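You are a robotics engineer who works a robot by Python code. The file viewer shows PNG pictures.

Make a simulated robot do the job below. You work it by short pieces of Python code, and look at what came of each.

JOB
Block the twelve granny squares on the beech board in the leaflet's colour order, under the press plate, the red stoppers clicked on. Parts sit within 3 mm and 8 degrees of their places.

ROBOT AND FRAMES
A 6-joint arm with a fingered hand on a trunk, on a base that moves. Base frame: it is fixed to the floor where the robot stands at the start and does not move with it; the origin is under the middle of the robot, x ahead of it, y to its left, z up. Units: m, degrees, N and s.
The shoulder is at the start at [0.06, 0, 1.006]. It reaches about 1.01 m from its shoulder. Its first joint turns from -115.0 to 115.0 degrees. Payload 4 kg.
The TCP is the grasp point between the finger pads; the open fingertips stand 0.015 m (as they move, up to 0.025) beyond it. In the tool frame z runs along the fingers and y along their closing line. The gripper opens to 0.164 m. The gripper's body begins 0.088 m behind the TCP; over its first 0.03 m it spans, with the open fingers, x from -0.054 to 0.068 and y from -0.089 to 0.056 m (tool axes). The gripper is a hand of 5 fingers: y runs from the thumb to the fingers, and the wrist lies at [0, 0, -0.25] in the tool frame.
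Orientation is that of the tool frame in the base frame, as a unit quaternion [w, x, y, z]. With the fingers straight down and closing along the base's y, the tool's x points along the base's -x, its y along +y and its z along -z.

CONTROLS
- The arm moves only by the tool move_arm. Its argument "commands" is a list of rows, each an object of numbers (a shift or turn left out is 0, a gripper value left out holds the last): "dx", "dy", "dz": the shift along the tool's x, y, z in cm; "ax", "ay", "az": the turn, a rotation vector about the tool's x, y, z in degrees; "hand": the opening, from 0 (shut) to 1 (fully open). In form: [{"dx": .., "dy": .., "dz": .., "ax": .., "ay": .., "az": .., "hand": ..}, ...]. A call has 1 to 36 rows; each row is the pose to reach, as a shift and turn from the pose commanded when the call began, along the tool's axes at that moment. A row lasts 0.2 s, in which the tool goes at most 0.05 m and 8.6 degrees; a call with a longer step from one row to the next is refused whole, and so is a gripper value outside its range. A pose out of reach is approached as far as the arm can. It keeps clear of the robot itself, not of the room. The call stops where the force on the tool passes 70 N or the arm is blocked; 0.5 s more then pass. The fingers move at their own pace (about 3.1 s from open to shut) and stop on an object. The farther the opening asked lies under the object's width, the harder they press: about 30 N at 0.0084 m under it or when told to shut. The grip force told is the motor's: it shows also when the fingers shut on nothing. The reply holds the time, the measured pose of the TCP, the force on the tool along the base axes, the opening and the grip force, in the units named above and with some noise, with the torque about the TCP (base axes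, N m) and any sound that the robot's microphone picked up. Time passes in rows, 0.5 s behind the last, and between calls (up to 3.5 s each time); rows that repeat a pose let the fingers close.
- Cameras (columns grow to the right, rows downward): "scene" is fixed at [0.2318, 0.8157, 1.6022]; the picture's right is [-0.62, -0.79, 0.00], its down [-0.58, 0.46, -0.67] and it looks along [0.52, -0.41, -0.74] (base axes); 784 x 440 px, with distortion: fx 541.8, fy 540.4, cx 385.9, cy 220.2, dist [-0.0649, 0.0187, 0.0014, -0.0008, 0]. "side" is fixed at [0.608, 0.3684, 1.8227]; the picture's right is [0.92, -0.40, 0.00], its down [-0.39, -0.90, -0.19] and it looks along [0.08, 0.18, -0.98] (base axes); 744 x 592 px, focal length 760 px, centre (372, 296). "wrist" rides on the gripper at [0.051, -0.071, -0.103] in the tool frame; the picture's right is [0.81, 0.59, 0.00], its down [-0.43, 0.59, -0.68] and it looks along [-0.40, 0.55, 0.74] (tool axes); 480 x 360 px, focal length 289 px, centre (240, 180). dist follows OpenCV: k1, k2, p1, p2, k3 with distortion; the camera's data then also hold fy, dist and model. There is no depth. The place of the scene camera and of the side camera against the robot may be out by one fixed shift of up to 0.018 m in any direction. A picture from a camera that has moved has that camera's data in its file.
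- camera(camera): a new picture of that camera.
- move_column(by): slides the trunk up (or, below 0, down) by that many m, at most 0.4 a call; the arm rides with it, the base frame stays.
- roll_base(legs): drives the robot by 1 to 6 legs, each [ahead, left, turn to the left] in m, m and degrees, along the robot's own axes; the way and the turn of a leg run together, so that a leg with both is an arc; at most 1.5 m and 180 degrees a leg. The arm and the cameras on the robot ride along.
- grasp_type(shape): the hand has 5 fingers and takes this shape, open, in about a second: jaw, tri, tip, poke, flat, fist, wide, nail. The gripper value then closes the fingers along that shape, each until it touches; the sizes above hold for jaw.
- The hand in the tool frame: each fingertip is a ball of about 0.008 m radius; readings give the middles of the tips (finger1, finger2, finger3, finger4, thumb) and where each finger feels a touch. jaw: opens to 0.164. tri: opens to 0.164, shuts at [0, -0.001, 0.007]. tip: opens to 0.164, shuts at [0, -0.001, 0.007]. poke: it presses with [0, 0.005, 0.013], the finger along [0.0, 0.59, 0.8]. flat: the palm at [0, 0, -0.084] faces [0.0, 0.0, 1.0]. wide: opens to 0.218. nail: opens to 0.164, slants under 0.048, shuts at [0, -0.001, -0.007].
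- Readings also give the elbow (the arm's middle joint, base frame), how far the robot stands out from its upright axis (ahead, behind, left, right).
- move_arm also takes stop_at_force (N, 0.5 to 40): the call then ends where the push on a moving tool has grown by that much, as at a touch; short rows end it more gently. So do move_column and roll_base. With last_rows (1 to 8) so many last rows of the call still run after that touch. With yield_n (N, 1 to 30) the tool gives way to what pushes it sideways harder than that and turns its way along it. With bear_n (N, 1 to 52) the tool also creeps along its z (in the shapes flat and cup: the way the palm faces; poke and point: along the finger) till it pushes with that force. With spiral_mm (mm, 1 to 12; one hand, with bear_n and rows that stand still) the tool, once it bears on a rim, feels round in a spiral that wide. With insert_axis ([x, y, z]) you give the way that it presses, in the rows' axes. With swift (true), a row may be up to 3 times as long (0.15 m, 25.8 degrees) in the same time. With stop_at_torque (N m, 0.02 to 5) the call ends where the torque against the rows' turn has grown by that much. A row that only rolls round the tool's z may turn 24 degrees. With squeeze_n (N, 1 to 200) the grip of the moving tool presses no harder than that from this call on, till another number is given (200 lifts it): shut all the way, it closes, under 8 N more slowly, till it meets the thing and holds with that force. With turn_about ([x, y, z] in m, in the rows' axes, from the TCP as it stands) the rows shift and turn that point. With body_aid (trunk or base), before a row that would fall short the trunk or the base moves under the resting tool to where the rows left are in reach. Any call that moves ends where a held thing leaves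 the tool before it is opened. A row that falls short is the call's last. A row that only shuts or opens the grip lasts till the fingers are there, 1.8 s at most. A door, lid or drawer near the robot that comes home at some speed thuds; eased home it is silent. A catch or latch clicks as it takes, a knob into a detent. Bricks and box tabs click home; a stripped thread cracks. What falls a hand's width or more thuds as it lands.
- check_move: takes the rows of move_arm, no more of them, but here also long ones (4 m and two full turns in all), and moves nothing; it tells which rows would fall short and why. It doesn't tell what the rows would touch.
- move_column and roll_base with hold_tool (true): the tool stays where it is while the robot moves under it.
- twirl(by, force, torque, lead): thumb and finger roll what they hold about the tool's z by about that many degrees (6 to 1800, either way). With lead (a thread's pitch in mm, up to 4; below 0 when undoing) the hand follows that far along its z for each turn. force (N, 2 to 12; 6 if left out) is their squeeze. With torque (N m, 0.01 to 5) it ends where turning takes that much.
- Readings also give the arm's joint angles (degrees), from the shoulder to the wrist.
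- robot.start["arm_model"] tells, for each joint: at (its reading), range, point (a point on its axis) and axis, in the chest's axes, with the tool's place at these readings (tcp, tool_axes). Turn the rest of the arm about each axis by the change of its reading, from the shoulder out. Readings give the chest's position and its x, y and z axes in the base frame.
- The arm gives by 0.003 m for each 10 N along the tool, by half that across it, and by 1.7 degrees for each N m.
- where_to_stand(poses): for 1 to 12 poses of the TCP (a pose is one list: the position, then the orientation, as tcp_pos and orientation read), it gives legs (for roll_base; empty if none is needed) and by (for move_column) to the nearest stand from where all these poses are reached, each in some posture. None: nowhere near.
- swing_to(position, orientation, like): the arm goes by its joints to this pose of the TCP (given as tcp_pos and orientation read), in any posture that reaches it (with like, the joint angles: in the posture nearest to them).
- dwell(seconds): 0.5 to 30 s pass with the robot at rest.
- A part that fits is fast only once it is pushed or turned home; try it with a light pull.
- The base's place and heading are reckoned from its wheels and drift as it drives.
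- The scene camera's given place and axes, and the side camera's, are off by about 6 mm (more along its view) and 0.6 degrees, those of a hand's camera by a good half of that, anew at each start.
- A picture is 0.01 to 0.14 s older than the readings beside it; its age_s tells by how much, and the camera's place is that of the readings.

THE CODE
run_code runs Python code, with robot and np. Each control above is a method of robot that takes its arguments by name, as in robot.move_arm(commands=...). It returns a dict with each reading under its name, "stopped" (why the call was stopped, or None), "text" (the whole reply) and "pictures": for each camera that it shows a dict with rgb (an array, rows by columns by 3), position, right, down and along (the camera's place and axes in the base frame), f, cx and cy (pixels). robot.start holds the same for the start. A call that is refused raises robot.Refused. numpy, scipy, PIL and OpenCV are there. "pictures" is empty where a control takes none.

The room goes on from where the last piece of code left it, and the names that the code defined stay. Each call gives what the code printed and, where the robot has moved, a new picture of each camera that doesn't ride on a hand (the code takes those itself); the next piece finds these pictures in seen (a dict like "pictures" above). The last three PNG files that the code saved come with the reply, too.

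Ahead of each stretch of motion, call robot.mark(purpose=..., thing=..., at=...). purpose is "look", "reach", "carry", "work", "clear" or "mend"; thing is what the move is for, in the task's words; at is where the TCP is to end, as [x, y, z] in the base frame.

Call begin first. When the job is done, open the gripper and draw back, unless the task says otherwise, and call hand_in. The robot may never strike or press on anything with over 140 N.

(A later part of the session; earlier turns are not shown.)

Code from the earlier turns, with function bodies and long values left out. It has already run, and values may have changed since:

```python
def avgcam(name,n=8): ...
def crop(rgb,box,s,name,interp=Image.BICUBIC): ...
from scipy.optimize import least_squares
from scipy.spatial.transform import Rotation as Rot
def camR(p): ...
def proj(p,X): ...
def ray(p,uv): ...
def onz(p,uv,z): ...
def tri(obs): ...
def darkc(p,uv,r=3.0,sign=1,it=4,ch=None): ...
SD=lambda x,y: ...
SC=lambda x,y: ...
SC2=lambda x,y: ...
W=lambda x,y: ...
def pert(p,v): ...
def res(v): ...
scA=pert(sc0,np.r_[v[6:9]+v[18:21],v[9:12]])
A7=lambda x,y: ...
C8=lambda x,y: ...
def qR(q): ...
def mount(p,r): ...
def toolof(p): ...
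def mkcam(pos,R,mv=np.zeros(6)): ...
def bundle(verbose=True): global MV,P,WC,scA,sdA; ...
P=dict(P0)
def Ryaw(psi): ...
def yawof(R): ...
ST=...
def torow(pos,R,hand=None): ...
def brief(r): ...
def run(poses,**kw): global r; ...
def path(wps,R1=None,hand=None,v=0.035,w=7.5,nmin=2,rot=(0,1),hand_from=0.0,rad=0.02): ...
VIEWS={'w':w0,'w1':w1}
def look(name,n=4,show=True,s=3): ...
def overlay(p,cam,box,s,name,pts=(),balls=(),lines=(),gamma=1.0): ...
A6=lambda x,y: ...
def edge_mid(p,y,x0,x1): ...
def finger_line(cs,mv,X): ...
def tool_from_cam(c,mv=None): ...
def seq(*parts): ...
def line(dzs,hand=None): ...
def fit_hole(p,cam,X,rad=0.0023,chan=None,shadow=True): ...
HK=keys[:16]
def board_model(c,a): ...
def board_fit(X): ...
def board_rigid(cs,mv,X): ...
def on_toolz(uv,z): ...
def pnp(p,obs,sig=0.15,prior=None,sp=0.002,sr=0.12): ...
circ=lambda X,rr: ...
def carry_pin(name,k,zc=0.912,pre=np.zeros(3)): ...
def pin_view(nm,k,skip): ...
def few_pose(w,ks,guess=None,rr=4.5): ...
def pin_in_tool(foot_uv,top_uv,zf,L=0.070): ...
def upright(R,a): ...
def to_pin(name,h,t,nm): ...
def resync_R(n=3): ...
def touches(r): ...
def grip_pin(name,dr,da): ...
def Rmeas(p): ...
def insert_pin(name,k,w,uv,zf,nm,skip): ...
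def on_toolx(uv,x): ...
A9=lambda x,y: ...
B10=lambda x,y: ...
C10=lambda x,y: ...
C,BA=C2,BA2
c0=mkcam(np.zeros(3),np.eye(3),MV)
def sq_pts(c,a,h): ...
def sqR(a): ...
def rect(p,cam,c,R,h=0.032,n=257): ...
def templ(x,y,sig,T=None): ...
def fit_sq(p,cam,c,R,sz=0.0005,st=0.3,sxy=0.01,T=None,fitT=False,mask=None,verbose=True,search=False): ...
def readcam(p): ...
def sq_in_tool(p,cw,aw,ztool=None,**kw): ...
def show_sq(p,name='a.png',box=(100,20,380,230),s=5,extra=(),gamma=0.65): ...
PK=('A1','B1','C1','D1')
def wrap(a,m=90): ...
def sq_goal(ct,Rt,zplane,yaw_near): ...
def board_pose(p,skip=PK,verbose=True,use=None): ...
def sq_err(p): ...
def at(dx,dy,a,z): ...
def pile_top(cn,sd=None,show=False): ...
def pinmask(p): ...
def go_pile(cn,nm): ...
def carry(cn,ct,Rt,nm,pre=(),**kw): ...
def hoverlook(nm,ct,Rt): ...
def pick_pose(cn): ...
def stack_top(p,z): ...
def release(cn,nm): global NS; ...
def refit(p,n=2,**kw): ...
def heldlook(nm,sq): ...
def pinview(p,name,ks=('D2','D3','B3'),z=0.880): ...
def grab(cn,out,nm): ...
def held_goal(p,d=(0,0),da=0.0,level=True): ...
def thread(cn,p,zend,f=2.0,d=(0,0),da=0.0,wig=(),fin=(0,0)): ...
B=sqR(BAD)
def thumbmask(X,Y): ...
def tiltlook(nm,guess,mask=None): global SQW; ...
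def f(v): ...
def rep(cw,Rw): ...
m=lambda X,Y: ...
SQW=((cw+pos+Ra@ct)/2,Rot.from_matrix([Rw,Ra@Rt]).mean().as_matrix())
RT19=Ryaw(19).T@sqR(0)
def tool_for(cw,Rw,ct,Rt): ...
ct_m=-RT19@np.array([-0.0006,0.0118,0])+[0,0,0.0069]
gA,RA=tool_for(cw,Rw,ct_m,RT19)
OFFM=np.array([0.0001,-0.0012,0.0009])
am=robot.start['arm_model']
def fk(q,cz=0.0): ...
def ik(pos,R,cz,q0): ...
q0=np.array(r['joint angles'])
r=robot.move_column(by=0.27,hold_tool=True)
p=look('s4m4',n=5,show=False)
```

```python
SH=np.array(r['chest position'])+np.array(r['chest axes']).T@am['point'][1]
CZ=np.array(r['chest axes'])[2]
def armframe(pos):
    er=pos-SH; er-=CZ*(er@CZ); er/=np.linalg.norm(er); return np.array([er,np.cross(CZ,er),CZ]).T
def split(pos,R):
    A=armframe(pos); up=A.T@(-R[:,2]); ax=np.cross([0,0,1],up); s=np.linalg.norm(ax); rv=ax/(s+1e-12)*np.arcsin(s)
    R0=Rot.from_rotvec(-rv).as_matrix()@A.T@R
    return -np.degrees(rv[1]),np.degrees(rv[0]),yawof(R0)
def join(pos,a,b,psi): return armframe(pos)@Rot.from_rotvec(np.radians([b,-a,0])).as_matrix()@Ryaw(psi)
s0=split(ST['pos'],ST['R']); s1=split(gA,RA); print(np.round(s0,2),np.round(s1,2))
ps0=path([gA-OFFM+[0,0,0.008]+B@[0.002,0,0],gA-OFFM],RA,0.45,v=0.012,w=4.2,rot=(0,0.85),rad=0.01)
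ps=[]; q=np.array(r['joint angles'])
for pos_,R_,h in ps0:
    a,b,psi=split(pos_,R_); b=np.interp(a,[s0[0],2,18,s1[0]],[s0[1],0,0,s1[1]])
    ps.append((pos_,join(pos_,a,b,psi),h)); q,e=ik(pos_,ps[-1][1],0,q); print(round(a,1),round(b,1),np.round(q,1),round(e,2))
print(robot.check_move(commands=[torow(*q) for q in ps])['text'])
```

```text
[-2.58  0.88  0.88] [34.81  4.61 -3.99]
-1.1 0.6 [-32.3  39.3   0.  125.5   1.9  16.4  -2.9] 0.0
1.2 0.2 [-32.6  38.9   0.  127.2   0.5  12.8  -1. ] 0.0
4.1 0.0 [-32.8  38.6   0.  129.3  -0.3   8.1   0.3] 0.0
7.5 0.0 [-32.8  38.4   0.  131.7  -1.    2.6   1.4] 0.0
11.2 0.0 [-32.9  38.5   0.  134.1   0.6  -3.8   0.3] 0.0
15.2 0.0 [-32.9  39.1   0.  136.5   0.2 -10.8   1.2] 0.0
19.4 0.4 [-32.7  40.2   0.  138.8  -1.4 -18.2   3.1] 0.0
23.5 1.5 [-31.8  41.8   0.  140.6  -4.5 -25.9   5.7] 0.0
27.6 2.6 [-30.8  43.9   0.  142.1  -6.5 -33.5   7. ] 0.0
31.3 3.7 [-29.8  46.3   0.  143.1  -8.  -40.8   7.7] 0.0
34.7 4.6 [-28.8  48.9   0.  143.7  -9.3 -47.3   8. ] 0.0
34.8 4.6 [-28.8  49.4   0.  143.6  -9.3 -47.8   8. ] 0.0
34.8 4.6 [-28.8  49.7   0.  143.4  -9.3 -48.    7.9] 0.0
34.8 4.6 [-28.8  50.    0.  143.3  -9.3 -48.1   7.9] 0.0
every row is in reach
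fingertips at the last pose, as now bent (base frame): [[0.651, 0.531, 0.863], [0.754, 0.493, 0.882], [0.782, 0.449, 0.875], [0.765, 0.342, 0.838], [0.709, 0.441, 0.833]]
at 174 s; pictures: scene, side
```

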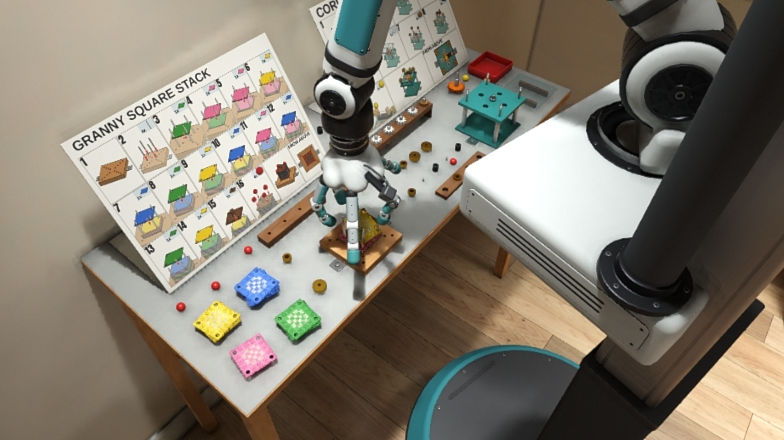

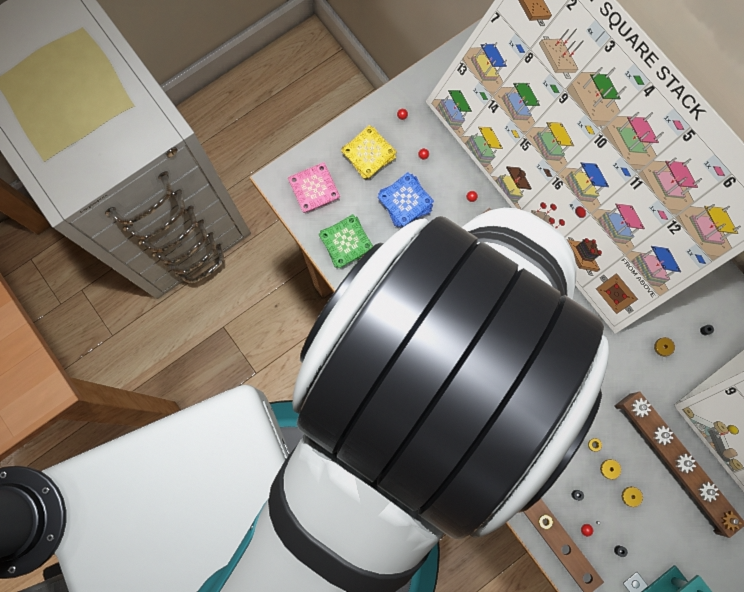

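```python
n_=SQW[1][:,2]; ps2=[(q[0]+n_*0.002*min(1,i/6),q[1],q[2]) for i,q in enumerate(ps[:-1])]
robot.mark(purpose='mend',thing='yellow granny square',at=[float(x) for x in ps2[-1][0]])
run(ps2,stop_at_force=6); print(r['joint angles'],r['fingertips'],r['chest position'])
p=look('s4m5',n=6,show=False); readcam(p); board_pose(p); pos,Ra=p['fit']; cw,Rw=SQW
ct,Rt,q=fit_sq(p,c0,Ra.T@(cw-pos),Ra.T@Rw,sz=0.002,st=1.5,mask=pinmask(p),verbose=False); p['sq']=(ct,Rt); rep(pos+Ra@ct,Ra@Rt); print(q,np.round(ct*1e3,1),np.round(np.degrees(Rot.from_matrix(Rt@RT19.T).as_rotvec()),1))
show_sq(p,'a.png',box=(40,0,440,300),s=3.6,extra=[Ra.T@(np.r_[P[k][:2],0.880]-pos) for k in PK]+[Ra.T@(P[k]-pos) for k in HK],gamma=0.65)
```

```text
t 177.4 pos [0.7375, 0.4539, 0.8675] err [ 0.3 -1.5  1.1] [ 0.25 -0.3   0.24] F [0.5, -0.4, 1.2] T [0.01, 0.0, 0.0] w 0.0731 ff 0.0 stop None
   > joints allow a turn about the tool's z of: [160.0, -180.0]
[-28.2, 49.3, 0.0, 144.1, -10.0, -48.6, 7.8] [[0.1095, -0.0358, -0.0084], [0.0264, 0.0365, 0.0072], [-0.0263, 0.0362, 0.0066], [-0.1123, -0.0364, -0.0111], [0.0003, -0.0456, 0.0072]] [0.3602, 0.2471, 1.2734]
s4m5 cam-derived tool - cmd mm [ 1.56 -2.51  0.46] deg [ 0.34 -0.2   0.09]
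board pnp rms 0.03 tool [0.73834 0.45389 0.8678 ] -cmd [ 1.18 -1.52  1.45] -read [0.23 0.49 0.65] rot [ 0.3  -0.25  0.16] ['D2', 'D3']
centre [-2.9 -3.  34.2] normal [-0.494 -0.264  0.828] x [ 0.869 -0.11   0.483] tilt 34.1 {'A': [14.6, 14.9, 50.4], 'B': [16.2, -25.4, 38.4], 'C': [-20.3, -20.8, 18.1], 'D': [-21.9, 19.5, 30.1]}
0.35540870904037947 [-12.3  -4.2  12.6] [ 1.3 -0.4 -0.1]
at 177 s; pictures: scene, side, a.png
```

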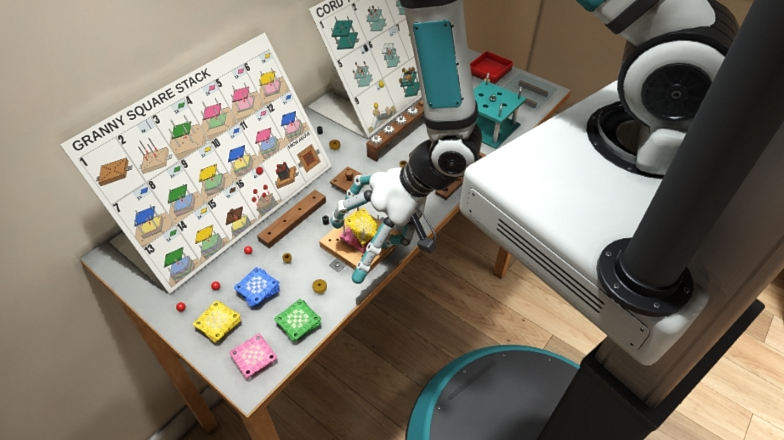

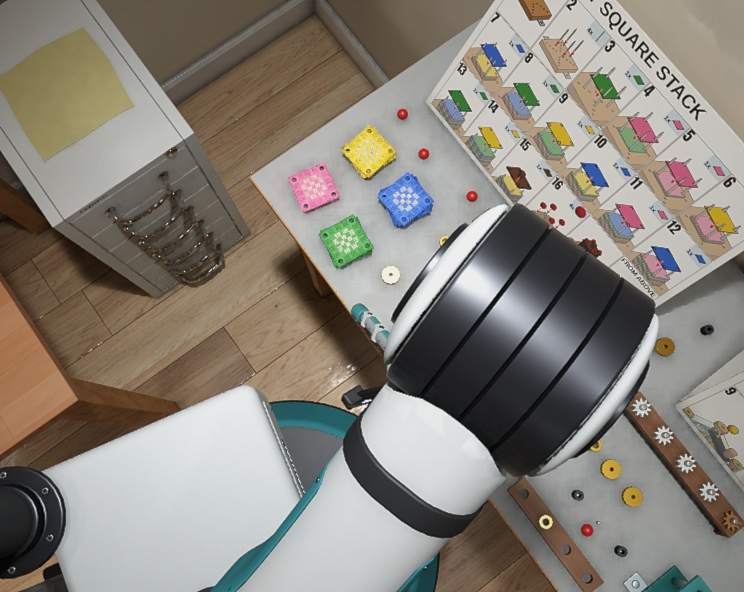

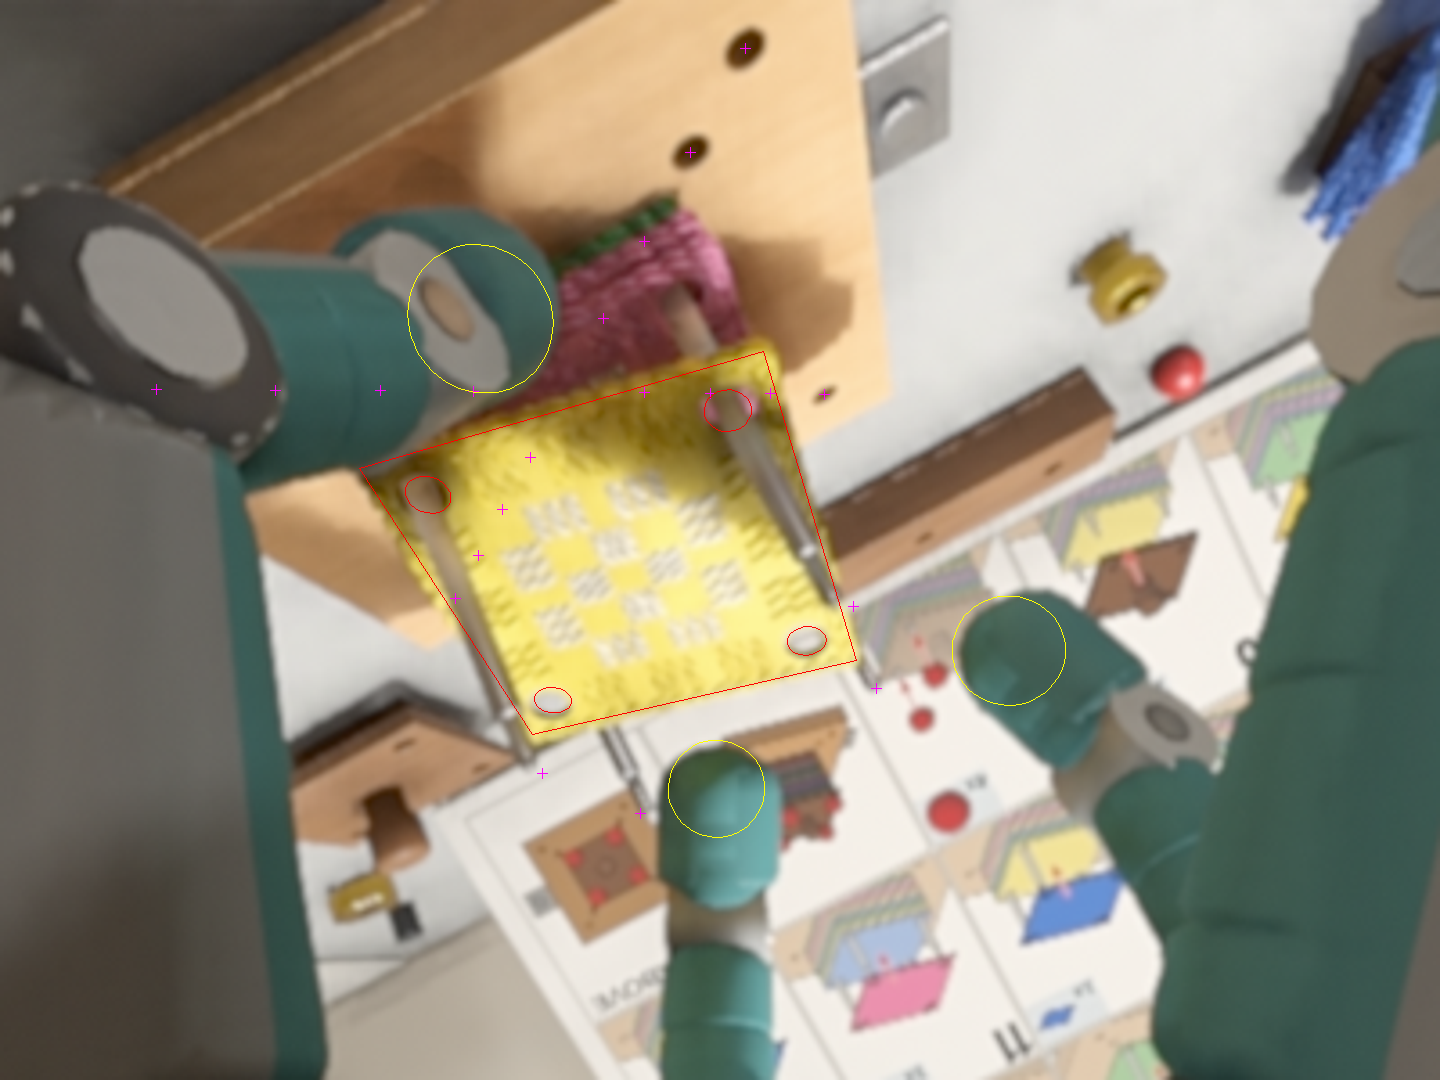

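```python
p3=VIEWS['s4m3']; p5=p
def bluec(p,uv,r_):
    q=dict(rgb=np.repeat((p['rgb'][...,2]/(p['rgb'][...,1]+1)*100)[...,None],3,2)); return darkc(q,uv,r=r_,sign=-1)
o5=np.array([bluec(p5,np.array(x)/3.6+[40,0],7) for x in([808,641],[552,703])]); o3=np.array([bluec(p3,np.array(x)/5+[100,40],7) for x in([793,577],[469,597])])
print(o5,o3)
LAB=np.array([[.021,.021,0],[.021,-.021,0]]); LD=np.array([[-.021,.021,0]]); LC=np.array([[-.021,-.021,0]])
def f(v):
    R=Rot.from_rotvec(v[3:]).as_matrix()@SQW[1]; W=lambda L:v[:3]+L@R.T
    return np.r_[(proj(p5['cam'],W(LAB))-o5).ravel()/0.5,(proj(p3['cam'],W(LAB))-o3).ravel()/0.5,
      (proj(p5['cam'],W(LD))-(np.array([729,404])/3.6+[40,0])).ravel()/0.8,(proj(p5['cam'],W(LC))-(np.array([424,492])/3.6+[40,0])).ravel()/1.0,(proj(p3['cam'],W(LD))-(np.array([757,172])/5+[100,40])).ravel()/0.8]
s=least_squares(f,np.r_[SQW[0],0,0,0],x_scale=1e-3); cw=s.x[:3]; Rw=Rot.from_rotvec(s.x[3:]).as_matrix()@SQW[1]; print(np.round(s.fun,1)); rep(cw,Rw)
pos,Ra=p5['fit']; ct,Rt=Ra.T@(cw-pos),Ra.T@Rw; p5['sq']=(ct,Rt); print(np.round(ct*1e3,1),np.round(np.degrees(Rot.from_matrix(Rt@RT19.T).as_rotvec()),1))
show_sq(p5,'a.png',box=(120,70,320,240),s=7,gamma=1.3)
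for k,u3,u5 in zip(PK,([867,686],[517,760],[338,402],[753,312]),([874,686],[649,812],[529,765],[834,603])):
    X=tri([(p3['cam'],np.array(u3)/5+[100,40]),(p5['cam'],np.array(u5)/3.6+[40,0])]); X=X[0] if isinstance(X,tuple) else X
    print(k,np.round(B.T@(X-P[k])*1e3,1))
```

```text
[[263.56248045 177.45210224]
 [192.62900555 195.16237641]] [[258.77266068 155.87007342]
 [194.14927127 158.79687297]]
[ 1.1  0.1 -0.1 -0.5 -0.3 -1.8 -0.7  0.1  0.2  0.2 -0.2  0.  -0.2  2.4]
centre [-5.  -2.7 34.9] normal [-0.495 -0.245  0.834] x [ 0.869 -0.117  0.481] tilt 33.5 {'A': [12.8, 15.0, 50.7], 'B': [13.6, -25.4, 39.3], 'C': [-22.9, -20.5, 19.1], 'D': [-23.7, 19.9, 30.5]}
[-11.3  -5.6  11. ] [ 1.6 -1.5  0.3]
A1 [ 2.3 -0.2 59.5]
B1 [ 2.5  0.7 60.4]
C1 [-3.2 -0.4 60. ]
D1 [-2.1 -2.  59.8]
at 177 s; pictures: a.png
```

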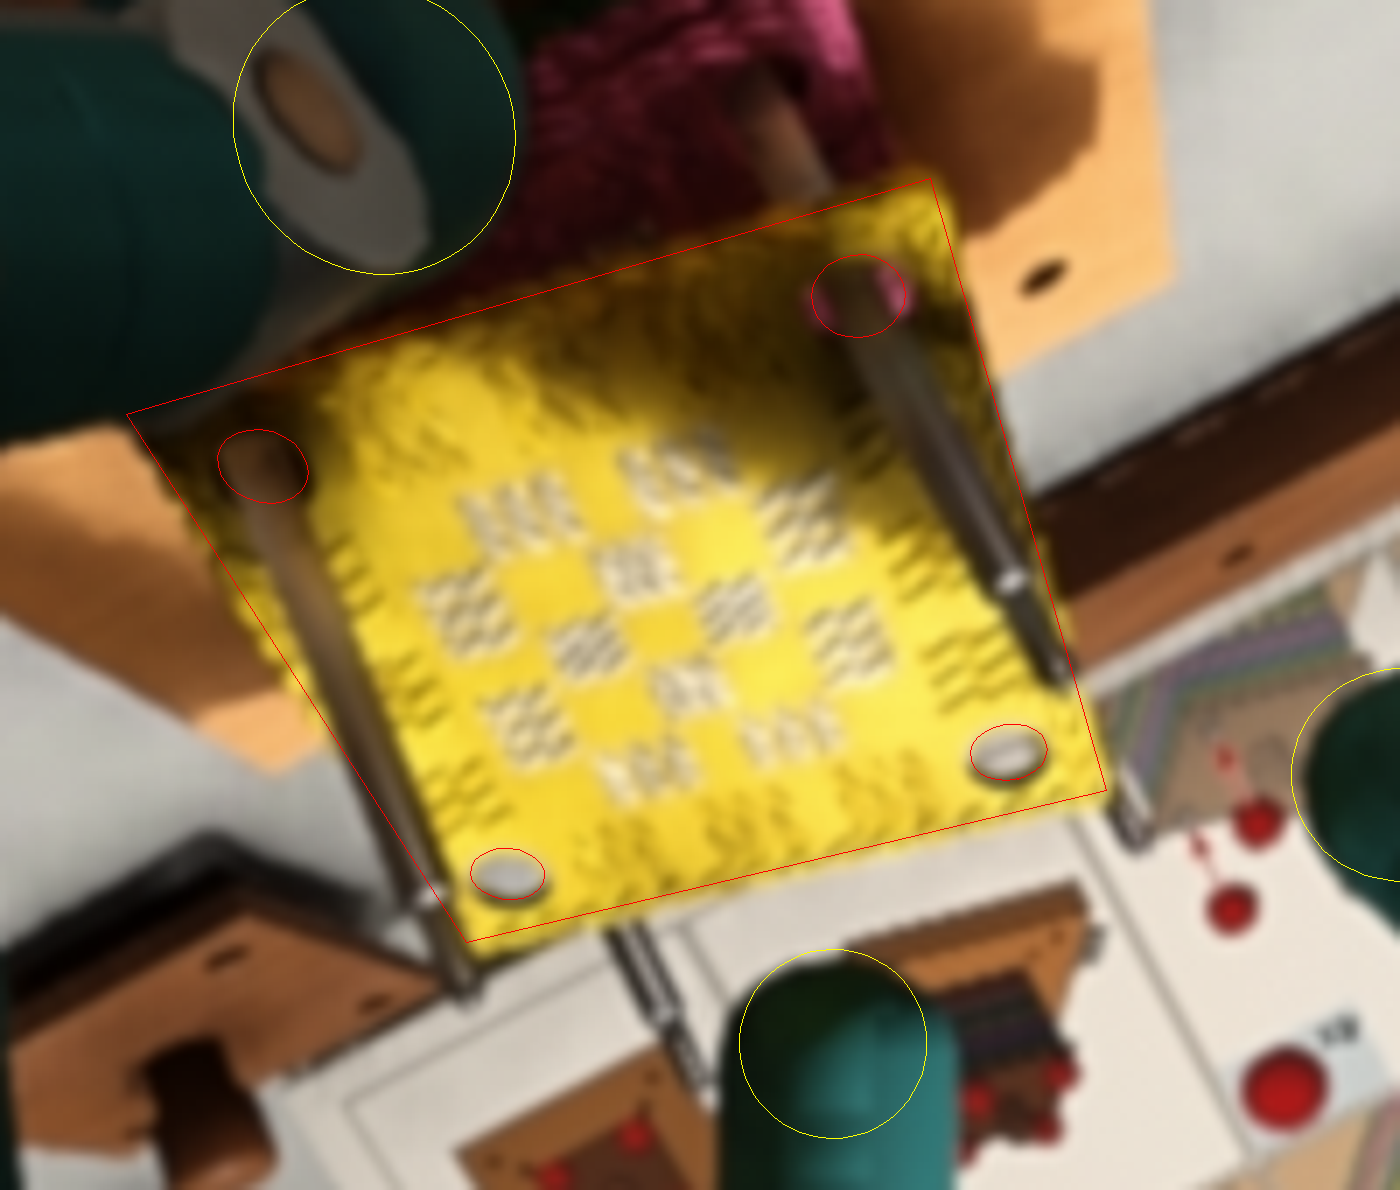

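```python
SQW=(cw.copy(),Rw.copy()); ct_m[2]=0.0067
def cmd_for(p,posA,RA_):
    """commanded pose for a wanted actual tool pose, by the offset seen in picture p"""
    pos,Ra=p['fit']; return posA-(pos-p['st']['pos']),(p['st']['R']@Ra.T)@RA_
g,R=cmd_for(p5,*tool_for(cw,Rw,ct_m,RT19)); print(np.round((g-ST['pos'])*1e3,1))
robot.mark(purpose='mend',thing='yellow granny square',at=[float(x) for x in g])
run(path([g],R,0.42,v=0.002,w=1,nmin=3),stop_at_force=6)
def heldtilt(nm,ct,Rt,sz=0.002,st=1.5):
    global SQW
    p=look(nm,n=6,show=False); readcam(p); board_pose(p); pos,Ra=p['fit']
    for i in range(2): ct,Rt,q=fit_sq(p,c0,ct,Rt,sz=sz,st=st,mask=pinmask(p),verbose=False)
    p['sq']=(ct,Rt); SQW=(pos+Ra@ct,Ra@Rt); rep(*SQW); print('misfit',round(q,2),'in tool',np.round(ct*1e3,1),np.round(np.degrees(Rot.from_matrix(Rt@RT19.T).as_rotvec()),1))
    show_sq(p,'a.png',box=(100,40,340,260),s=5.5,extra=[Ra.T@(np.r_[P[k][:2],0.880]-pos) for k in PK],gamma=1.0); return p
p=heldtilt('s4m6',ct_m,RT19); pos,Ra=p['fit']; print('by world pose',np.round(Ra.T@(cw-pos)*1e3,1),np.round(np.degrees(Rot.from_matrix(Ra.T@Rw@RT19.T).as_rotvec()),1))
```

```text
[ 0.5  1.2 -5. ]
t 178.5 pos [0.7379, 0.4555, 0.8619] err [ 0.3 -1.1  0.5] [ 0.36 -0.29  0.43] F [0.3, 0.8, 0.6] T [0.05, 0.04, 0.04] w 0.0688 ff 0.1 stop None
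   > joints allow a turn about the tool's z of: [160.0, -180.0]
s4m6 cam-derived tool - cmd mm [ 1.97 -0.8   0.94] deg [ 0.41 -0.2   0.35]
board pnp rms 0.04 tool [0.73899 0.45557 0.86261] -cmd [ 1.38 -1.06  1.26] -read [ 0.26 -0.09  0.52] rot [ 0.38 -0.24  0.38] ['A3', 'D2', 'D3']
centre [-3.6 -2.8 34.6] normal [-0.487 -0.258  0.834] x [ 0.873 -0.11   0.476] tilt 33.5 {'A': [14.0, 15.0, 50.5], 'B': [15.3, -25.3, 38.8], 'C': [-21.3, -20.7, 18.8], 'D': [-22.6, 19.7, 30.5]}
misfit 0.35 in tool [-12.2  -2.6   7.1] [ 0.2  0.6 -0.1]
by world pose [-11.6  -3.5   6.3] [ 0.  -0.2  0.1]
at 178 s; pictures: scene, side, a.png
```

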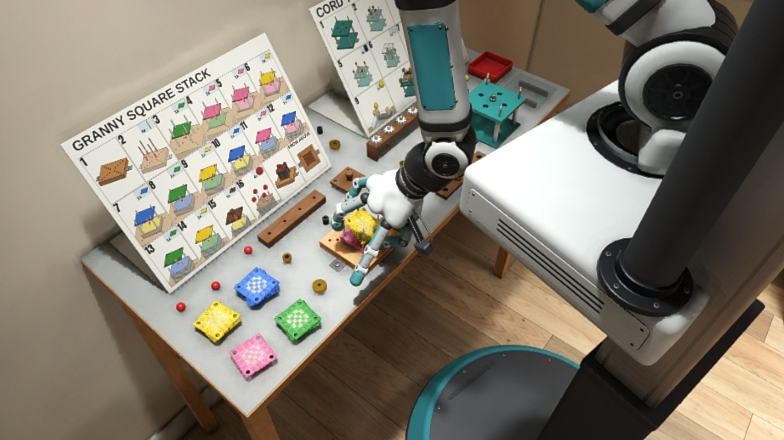

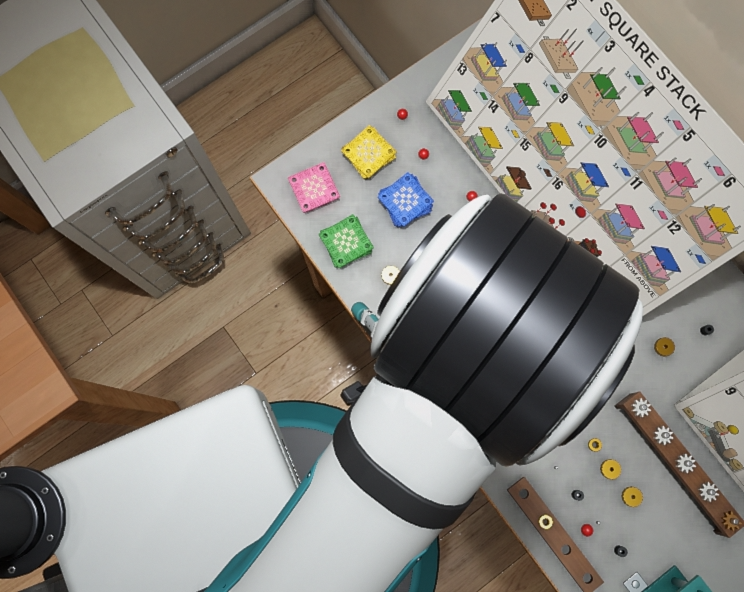

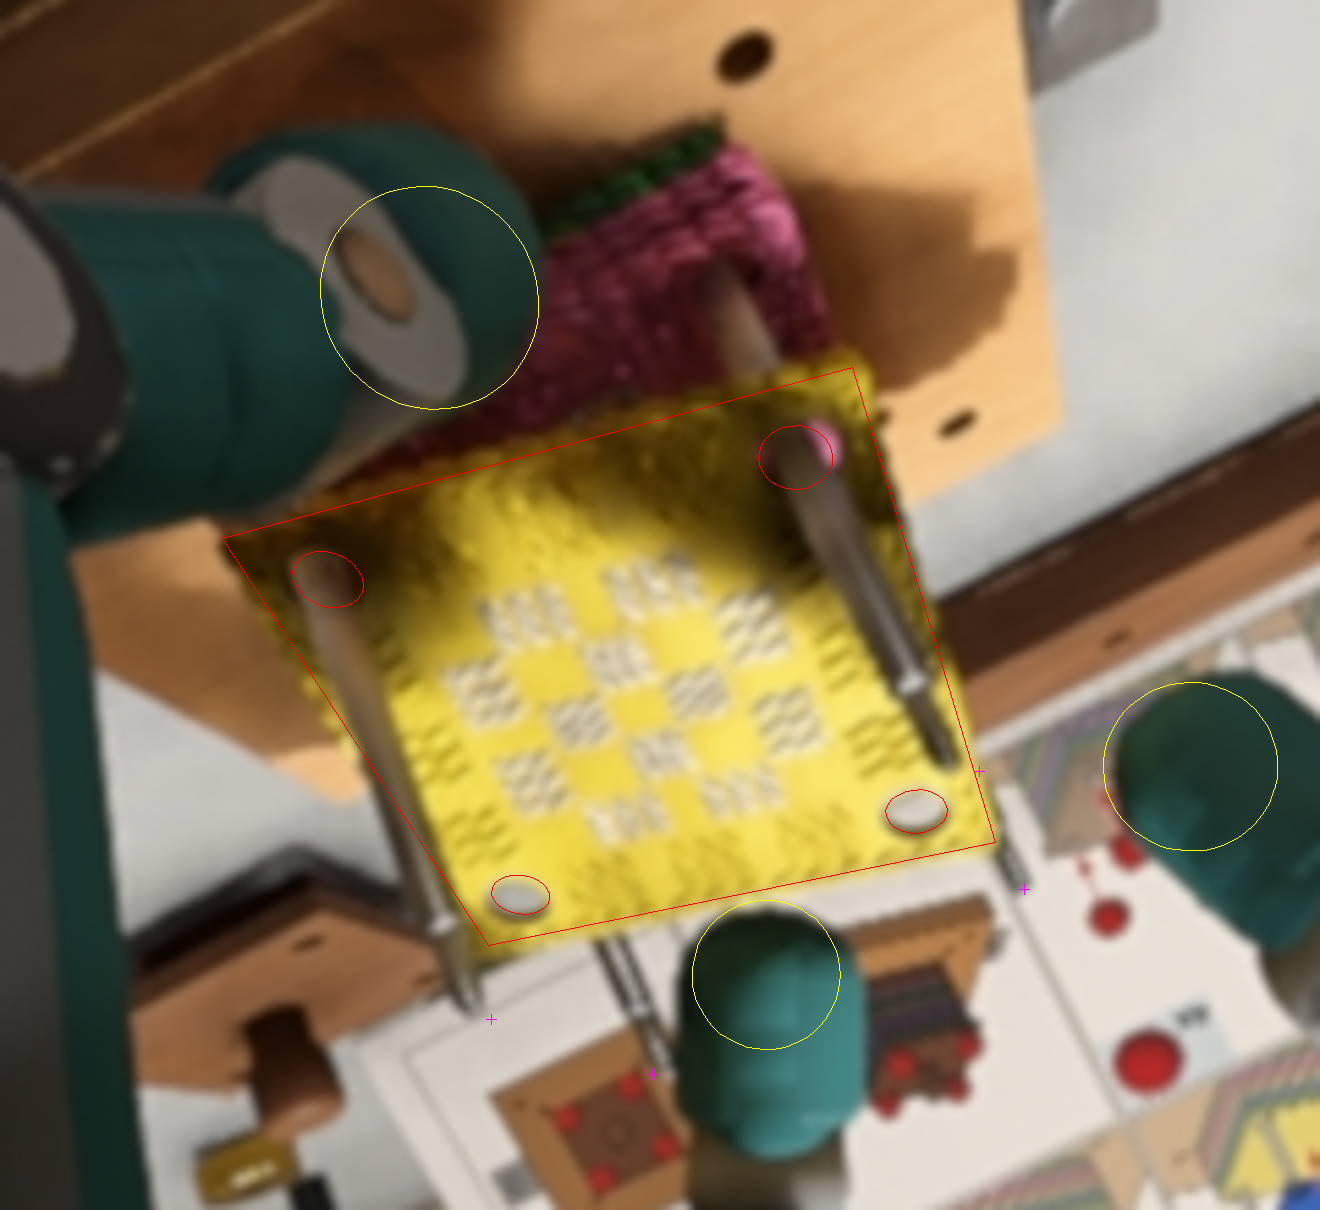

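```python
run([(ST['pos'],ST['R'],0.0)]*2,squeeze_n=6); print(r['fingertips'])
p=heldtilt('s4m7',*p['sq'])
```

```text
t 179.8 pos [0.7379, 0.4555, 0.862] err [ 0.3 -1.1  0.6] [ 0.36 -0.29  0.43] F [0.2, 0.2, 0.6] T [0.02, 0.05, 0.01] w 0.0504 ff 0.0 stop None
   > mean force: [0.04, -0.08, 0.05]
   > touch: [-, -, [-0.0203, 0.0242, 0.0073], -, [-0.002, -0.0286, 0.0069]]
   > joints allow a turn about the tool's z of: [160.0, -180.0]
[[0.1095, -0.0358, -0.0084], [0.0168, 0.0223, 0.0072], [-0.0223, 0.0316, 0.0067], [-0.1125, -0.0363, -0.0099], [-0.0002, -0.0358, 0.0064]]
s4m7 cam-derived tool - cmd mm [ 1.96 -0.8   1.07] deg [ 0.41 -0.19  0.36]
board pnp rms 0.03 tool [0.73928 0.45575 0.86294] -cmd [ 1.67 -0.87  1.59] -read [0.54 0.09 0.73] rot [ 0.39 -0.24  0.39] ['D2', 'D3']
centre [-4.2 -3.2 34.6] normal [-0.496 -0.227  0.838] x [ 0.868 -0.101  0.486] tilt 33.1 {'A': [13.5, 15.0, 50.0], 'B': [14.6, -25.6, 39.6], 'C': [-21.9, -21.4, 19.2], 'D': [-23.0, 19.3, 29.6]}
misfit 0.35 in tool [-12.4  -3.6   6.9] [ 0.3 -1.2 -0.8]
at 181 s; pictures: scene, side, a.png
```

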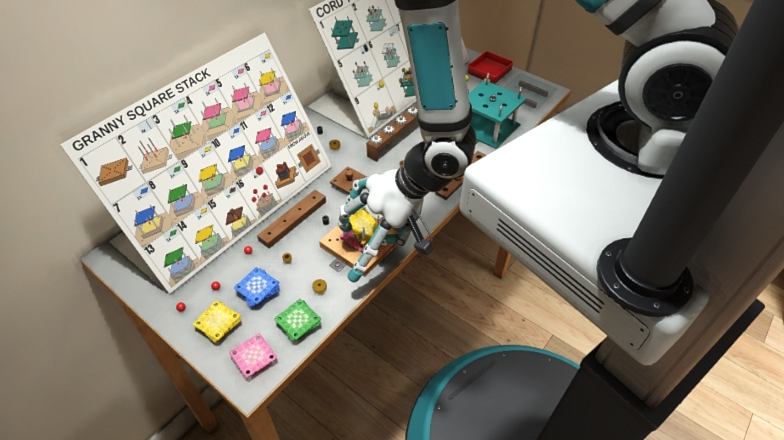

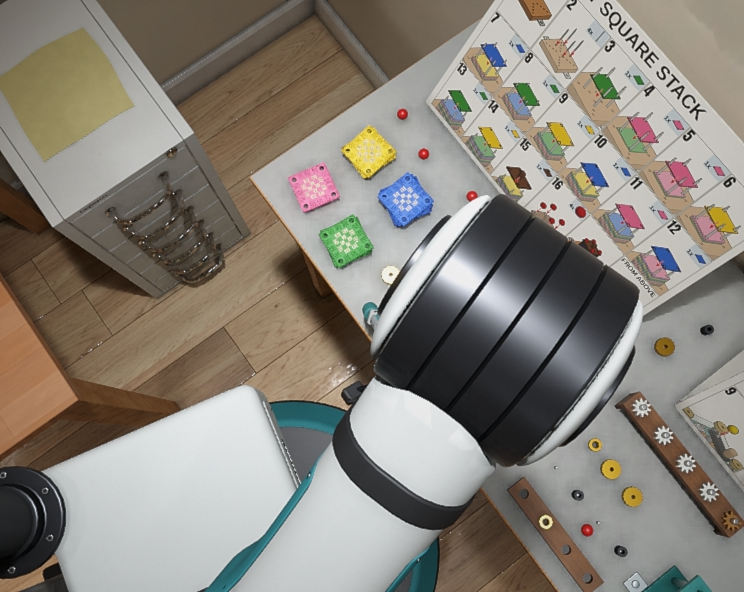

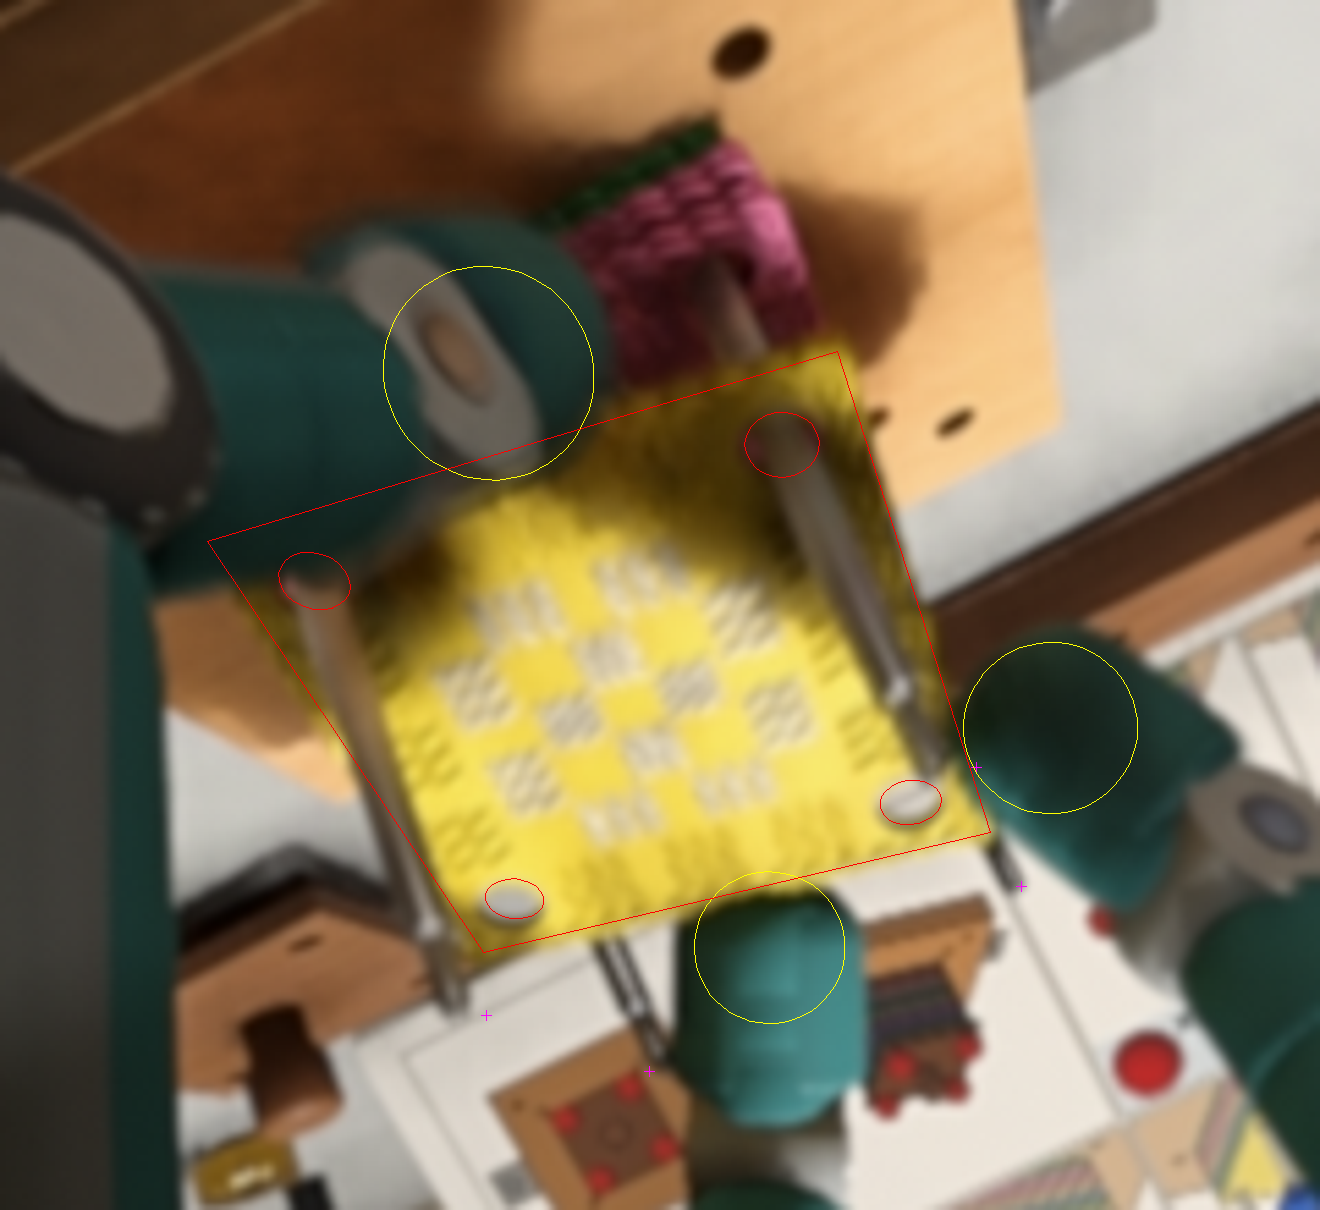

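```python
r=robot.dwell(seconds=0.5); brief(r); print(r['fingertips'])
p=heldtilt('s4m8',*p['sq'])
```

```text
t 185.3 pos [0.7379, 0.4554, 0.862] err [ 0.3 -1.2  0.6] [ 0.36 -0.29  0.43] F [0.6, -0.3, -0.5] T [-0.02, 0.0, 0.02] w 0.0499 ff 5.5 stop None
   > mean force: [0.46, -0.06, 0.18]
   > touch: [-, [0.0084, 0.0183, 0.0082], [-0.0208, 0.0241, 0.0075], -, [-0.0029, -0.0292, 0.0071]]
[[0.0892, -0.0292, 0.0053], [0.0157, 0.0208, 0.0052], [-0.0223, 0.0294, 0.0068], [-0.0884, -0.029, 0.0049], [0.0002, -0.034, 0.0062]]
s4m8 cam-derived tool - cmd mm [ 1.96 -0.78  1.03] deg [ 0.41 -0.19  0.36]
board pnp rms 0.08 tool [0.73952 0.45586 0.8627 ] -cmd [ 1.91 -0.76  1.35] -read [0.79 0.24 0.51] rot [ 0.38 -0.22  0.41] ['A3', 'D2', 'D3']
centre [-3.7 -3.5 34.5] normal [-0.491 -0.224  0.842] x [ 0.871 -0.109  0.479] tilt 32.7 {'A': [14.2, 14.6, 49.8], 'B': [14.9, -26.1, 39.4], 'C': [-21.7, -21.5, 19.2], 'D': [-22.4, 19.2, 29.7]}
misfit 0.37 in tool [-12.8  -3.4   6.8] [ 0.6 -1.3 -0.3]
at 187 s; pictures: scene, side, a.png
```

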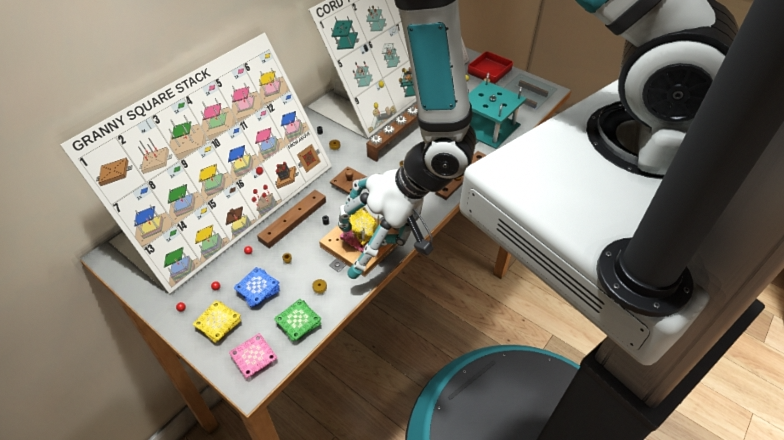

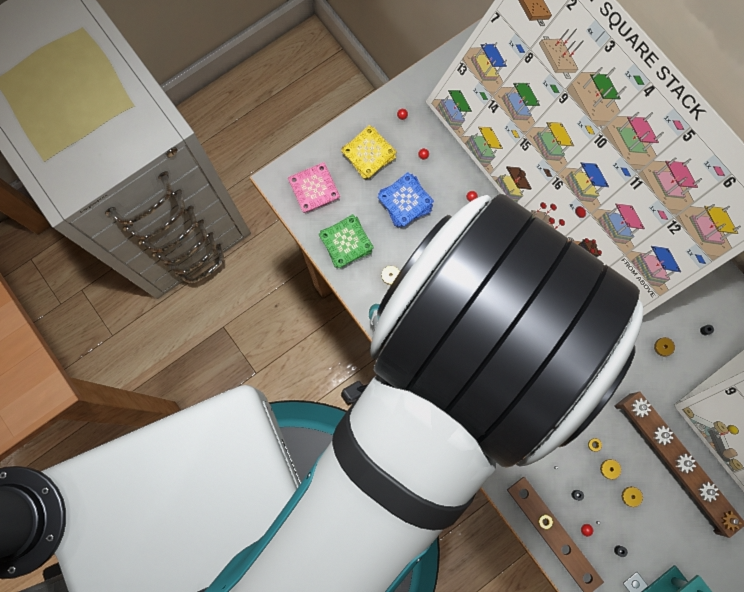

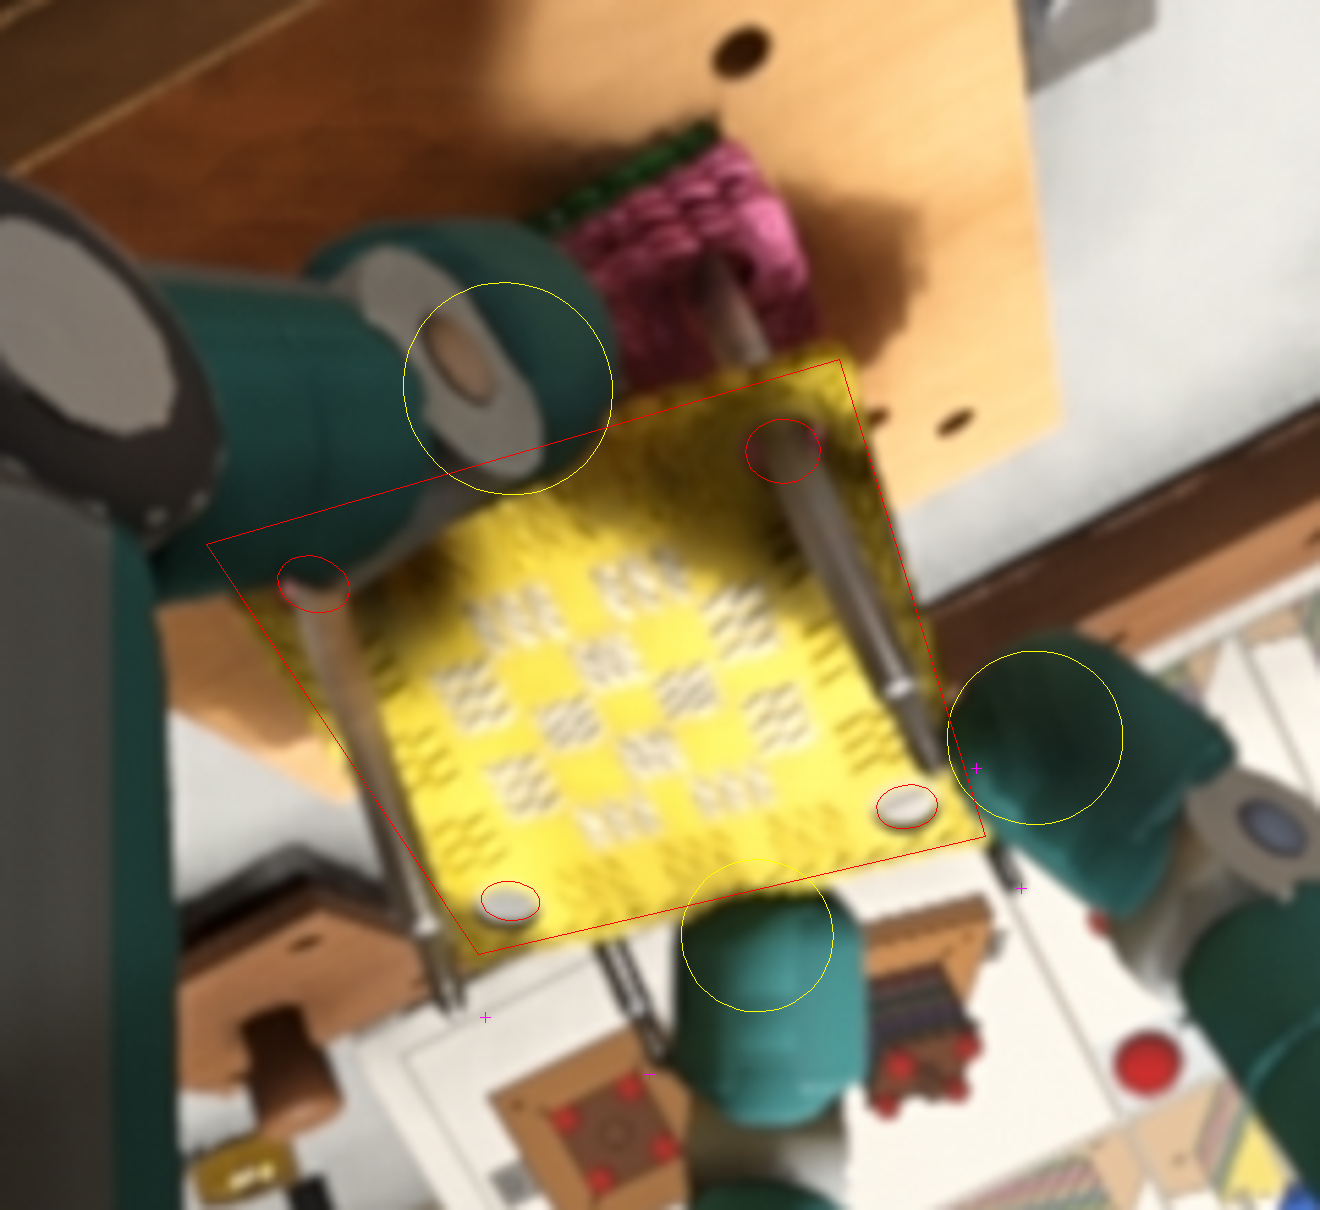

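```python
ct,Rt=p['sq']; CTM=ct+[0.0005,-0.0008,-0.0007]; RTM=Rt.copy()
OFFT=np.array([0.0014,-0.001,0.0013]); ROFF=p['st']['R']@p['fit'][1].T
def sqpose(H,phi,th,yaw=0):
    R=B@sqR(yaw)@Rot.from_rotvec([np.radians(phi),0,0]).as_matrix()@Rot.from_rotvec([0,-np.radians(th),0]).as_matrix()
    return C+B@np.array(H)*1e-3+R@[0.021,0,0],R
def cmdH(H,phi,th,yaw=0):
    g,R=tool_for(*sqpose(H,phi,th,yaw),CTM,RTM); return g-OFFT,ROFF@R
def phi0(H,th):
    from scipy.optimize import brentq
    return brentq(lambda ph:split(*cmdH(H,ph,th))[1],-10,25)
cw=ST['pos']+OFFT+ROFF.T@ST['R']@CTM; Rw=ROFF.T@ST['R']@RTM; rep(cw,Rw)
H0=B.T@(cw-Rw@[0.021,0,0]-C)*1e3; e=Rot.from_matrix(B.T@Rw).as_euler('ZXY',degrees=True); print(H0,e)
K=[np.r_[H0,e[1],-e[2],e[0]],np.r_[-23,-0.6,32,9,28.5,0],np.r_[-22.6,-0.4,44,7,28,0],np.r_[-21,0,52,6,19.5,0]]
print([round(phi0(k[:3],k[4]),1) for k in K])
def keys(K,ns):
    out=[]
    for a,b,n in zip(K[:-1],K[1:],ns):
        for t in np.arange(1,n+1)/n:
            k=a+(b-a)*t; out.append(cmdH(k[:3],*k[3:])+(None,))
    return out
ps=keys(K,[5,4,5]); q=np.array(r['joint angles'])
for x in ps[::2]: q,_=ik(x[0],x[1],0,q); print(np.round(q,1),np.round(split(x[0],x[1]),1))
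print(np.round((ps[0][0]-ST['pos'])*1e3,1))
print(robot.check_move(commands=[torow(*q) for q in ps])['text'])
```

```text
centre [-5.4 -3.4 34.7] normal [-0.491 -0.224  0.842] x [ 0.871 -0.109  0.479] tilt 32.7 {'A': [12.5, 14.6, 50.0], 'B': [13.2, -26.1, 39.5], 'C': [-23.4, -21.5, 19.4], 'D': [-24.1, 19.2, 29.8]}
[-23.71789725  -1.16766639  24.6107674 ] [  0.95405313  14.40530207 -29.64905074]
[11.4, 10.8, 10.6, 6.7]
[-31.4  48.7   0.  142.8  -4.6 -43.9   6.9] [32.5  2.2 -4.8]
[-33.2  47.4   0.  142.7  -0.6 -41.4   4.9] [31.3  0.3 -4.7]
[-35.1  46.3   0.  142.5   3.6 -38.8   2.5] [30.1 -1.6 -4.5]
[-35.8  44.8   0.  142.8   5.5 -37.1   1.1] [29.5 -2.3 -4.3]
[-36.5  43.3   0.  143.    7.5 -35.3  -0.5] [28.9 -3.1 -4.1]
[-35.5  41.4   0.  141.9   5.8 -28.9  -0.2] [25.7 -2.1 -3.8]
[-34.6  39.9   0.  140.4   3.8 -22.7   0.6] [22.4 -1.1 -3.5]
[0.1 0.5 1.3]
every row is in reach
fingertips at the last pose, as now bent (base frame): [[0.675, 0.524, 0.871], [0.754, 0.485, 0.886], [0.779, 0.458, 0.889], [0.766, 0.371, 0.868], [0.717, 0.446, 0.867]]
at 191 s; pictures: scene, side
```

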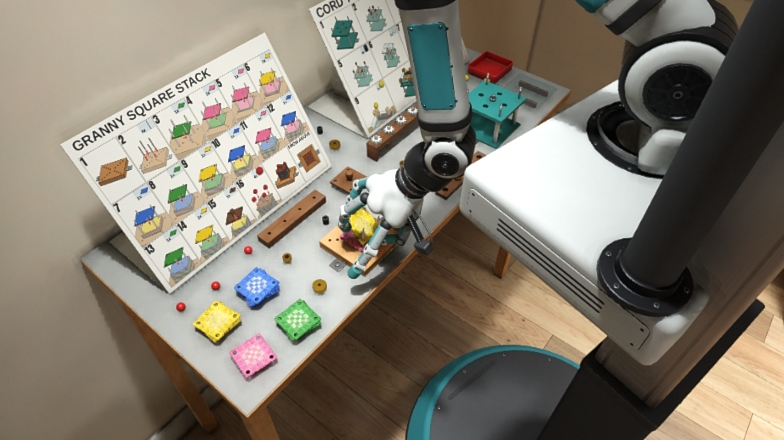

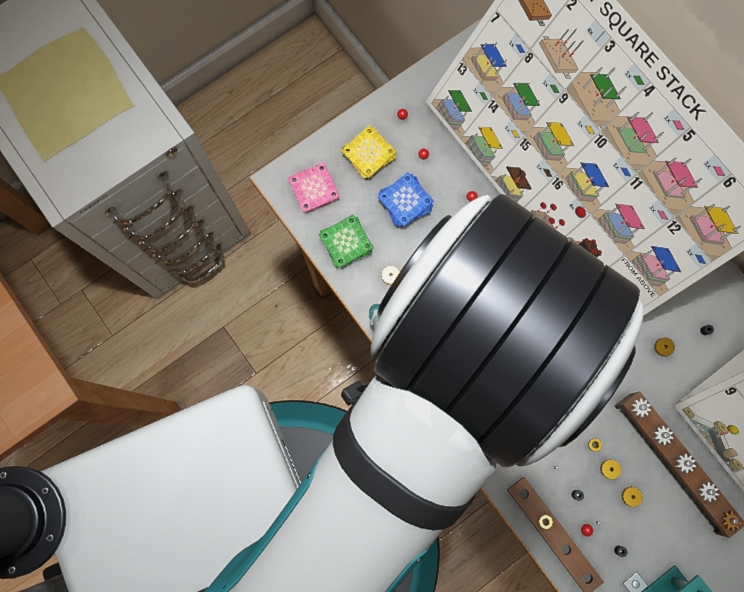

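```python
robot.mark(purpose='mend',thing='yellow granny square',at=[float(x) for x in ps[-1][0]])
run(ps,stop_at_force=4); print(r['joint angles'])
p=heldtilt('s4m9',CTM,RTM)
sc=avgcam('scene',8); overlay(sc,scA,(320,185,410,265),10,'b.png',lines=[[P[k],np.r_[P[k][:2],0.880]] for k in PK],gamma=0.7)
```

```text
t 194.0 pos [0.7418, 0.4608, 0.885] err [-0.3 -0.8  0.6] [ 0.28 -0.43  0.45] F [-0.1, -0.4, 0.6] T [0.02, -0.01, 0.0] w 0.0507 ff 5.7 stop None
   > touch: [-, [0.0086, 0.0177, 0.0078], [-0.0197, 0.0245, 0.0061], -, [-0.0017, -0.0296, 0.008]]
   > joints allow a turn about the tool's z of: [170.0, -170.0]
[-33.9, 39.0, 0.0, 140.1, 1.9, -20.2, 1.4]
s4m9 cam-derived tool - cmd mm [1.54 0.03 1.06] deg [ 0.08 -0.32  0.35]
too few holes
centre [-1.1 -0.4 58. ] normal [-0.383 -0.061  0.922] x [ 0.924 -0.035  0.382] tilt 22.8 {'A': [18.5, 19.8, 67.4], 'B': [18.1, -22.1, 64.5], 'C': [-20.7, -20.6, 48.5], 'D': [-20.3, 21.3, 51.4]}
misfit 0.41 in tool [-12.9  -3.9   6.8] [-1.5 -4.  -0.4]
at 194 s; pictures: scene, side, a.png, b.png
```

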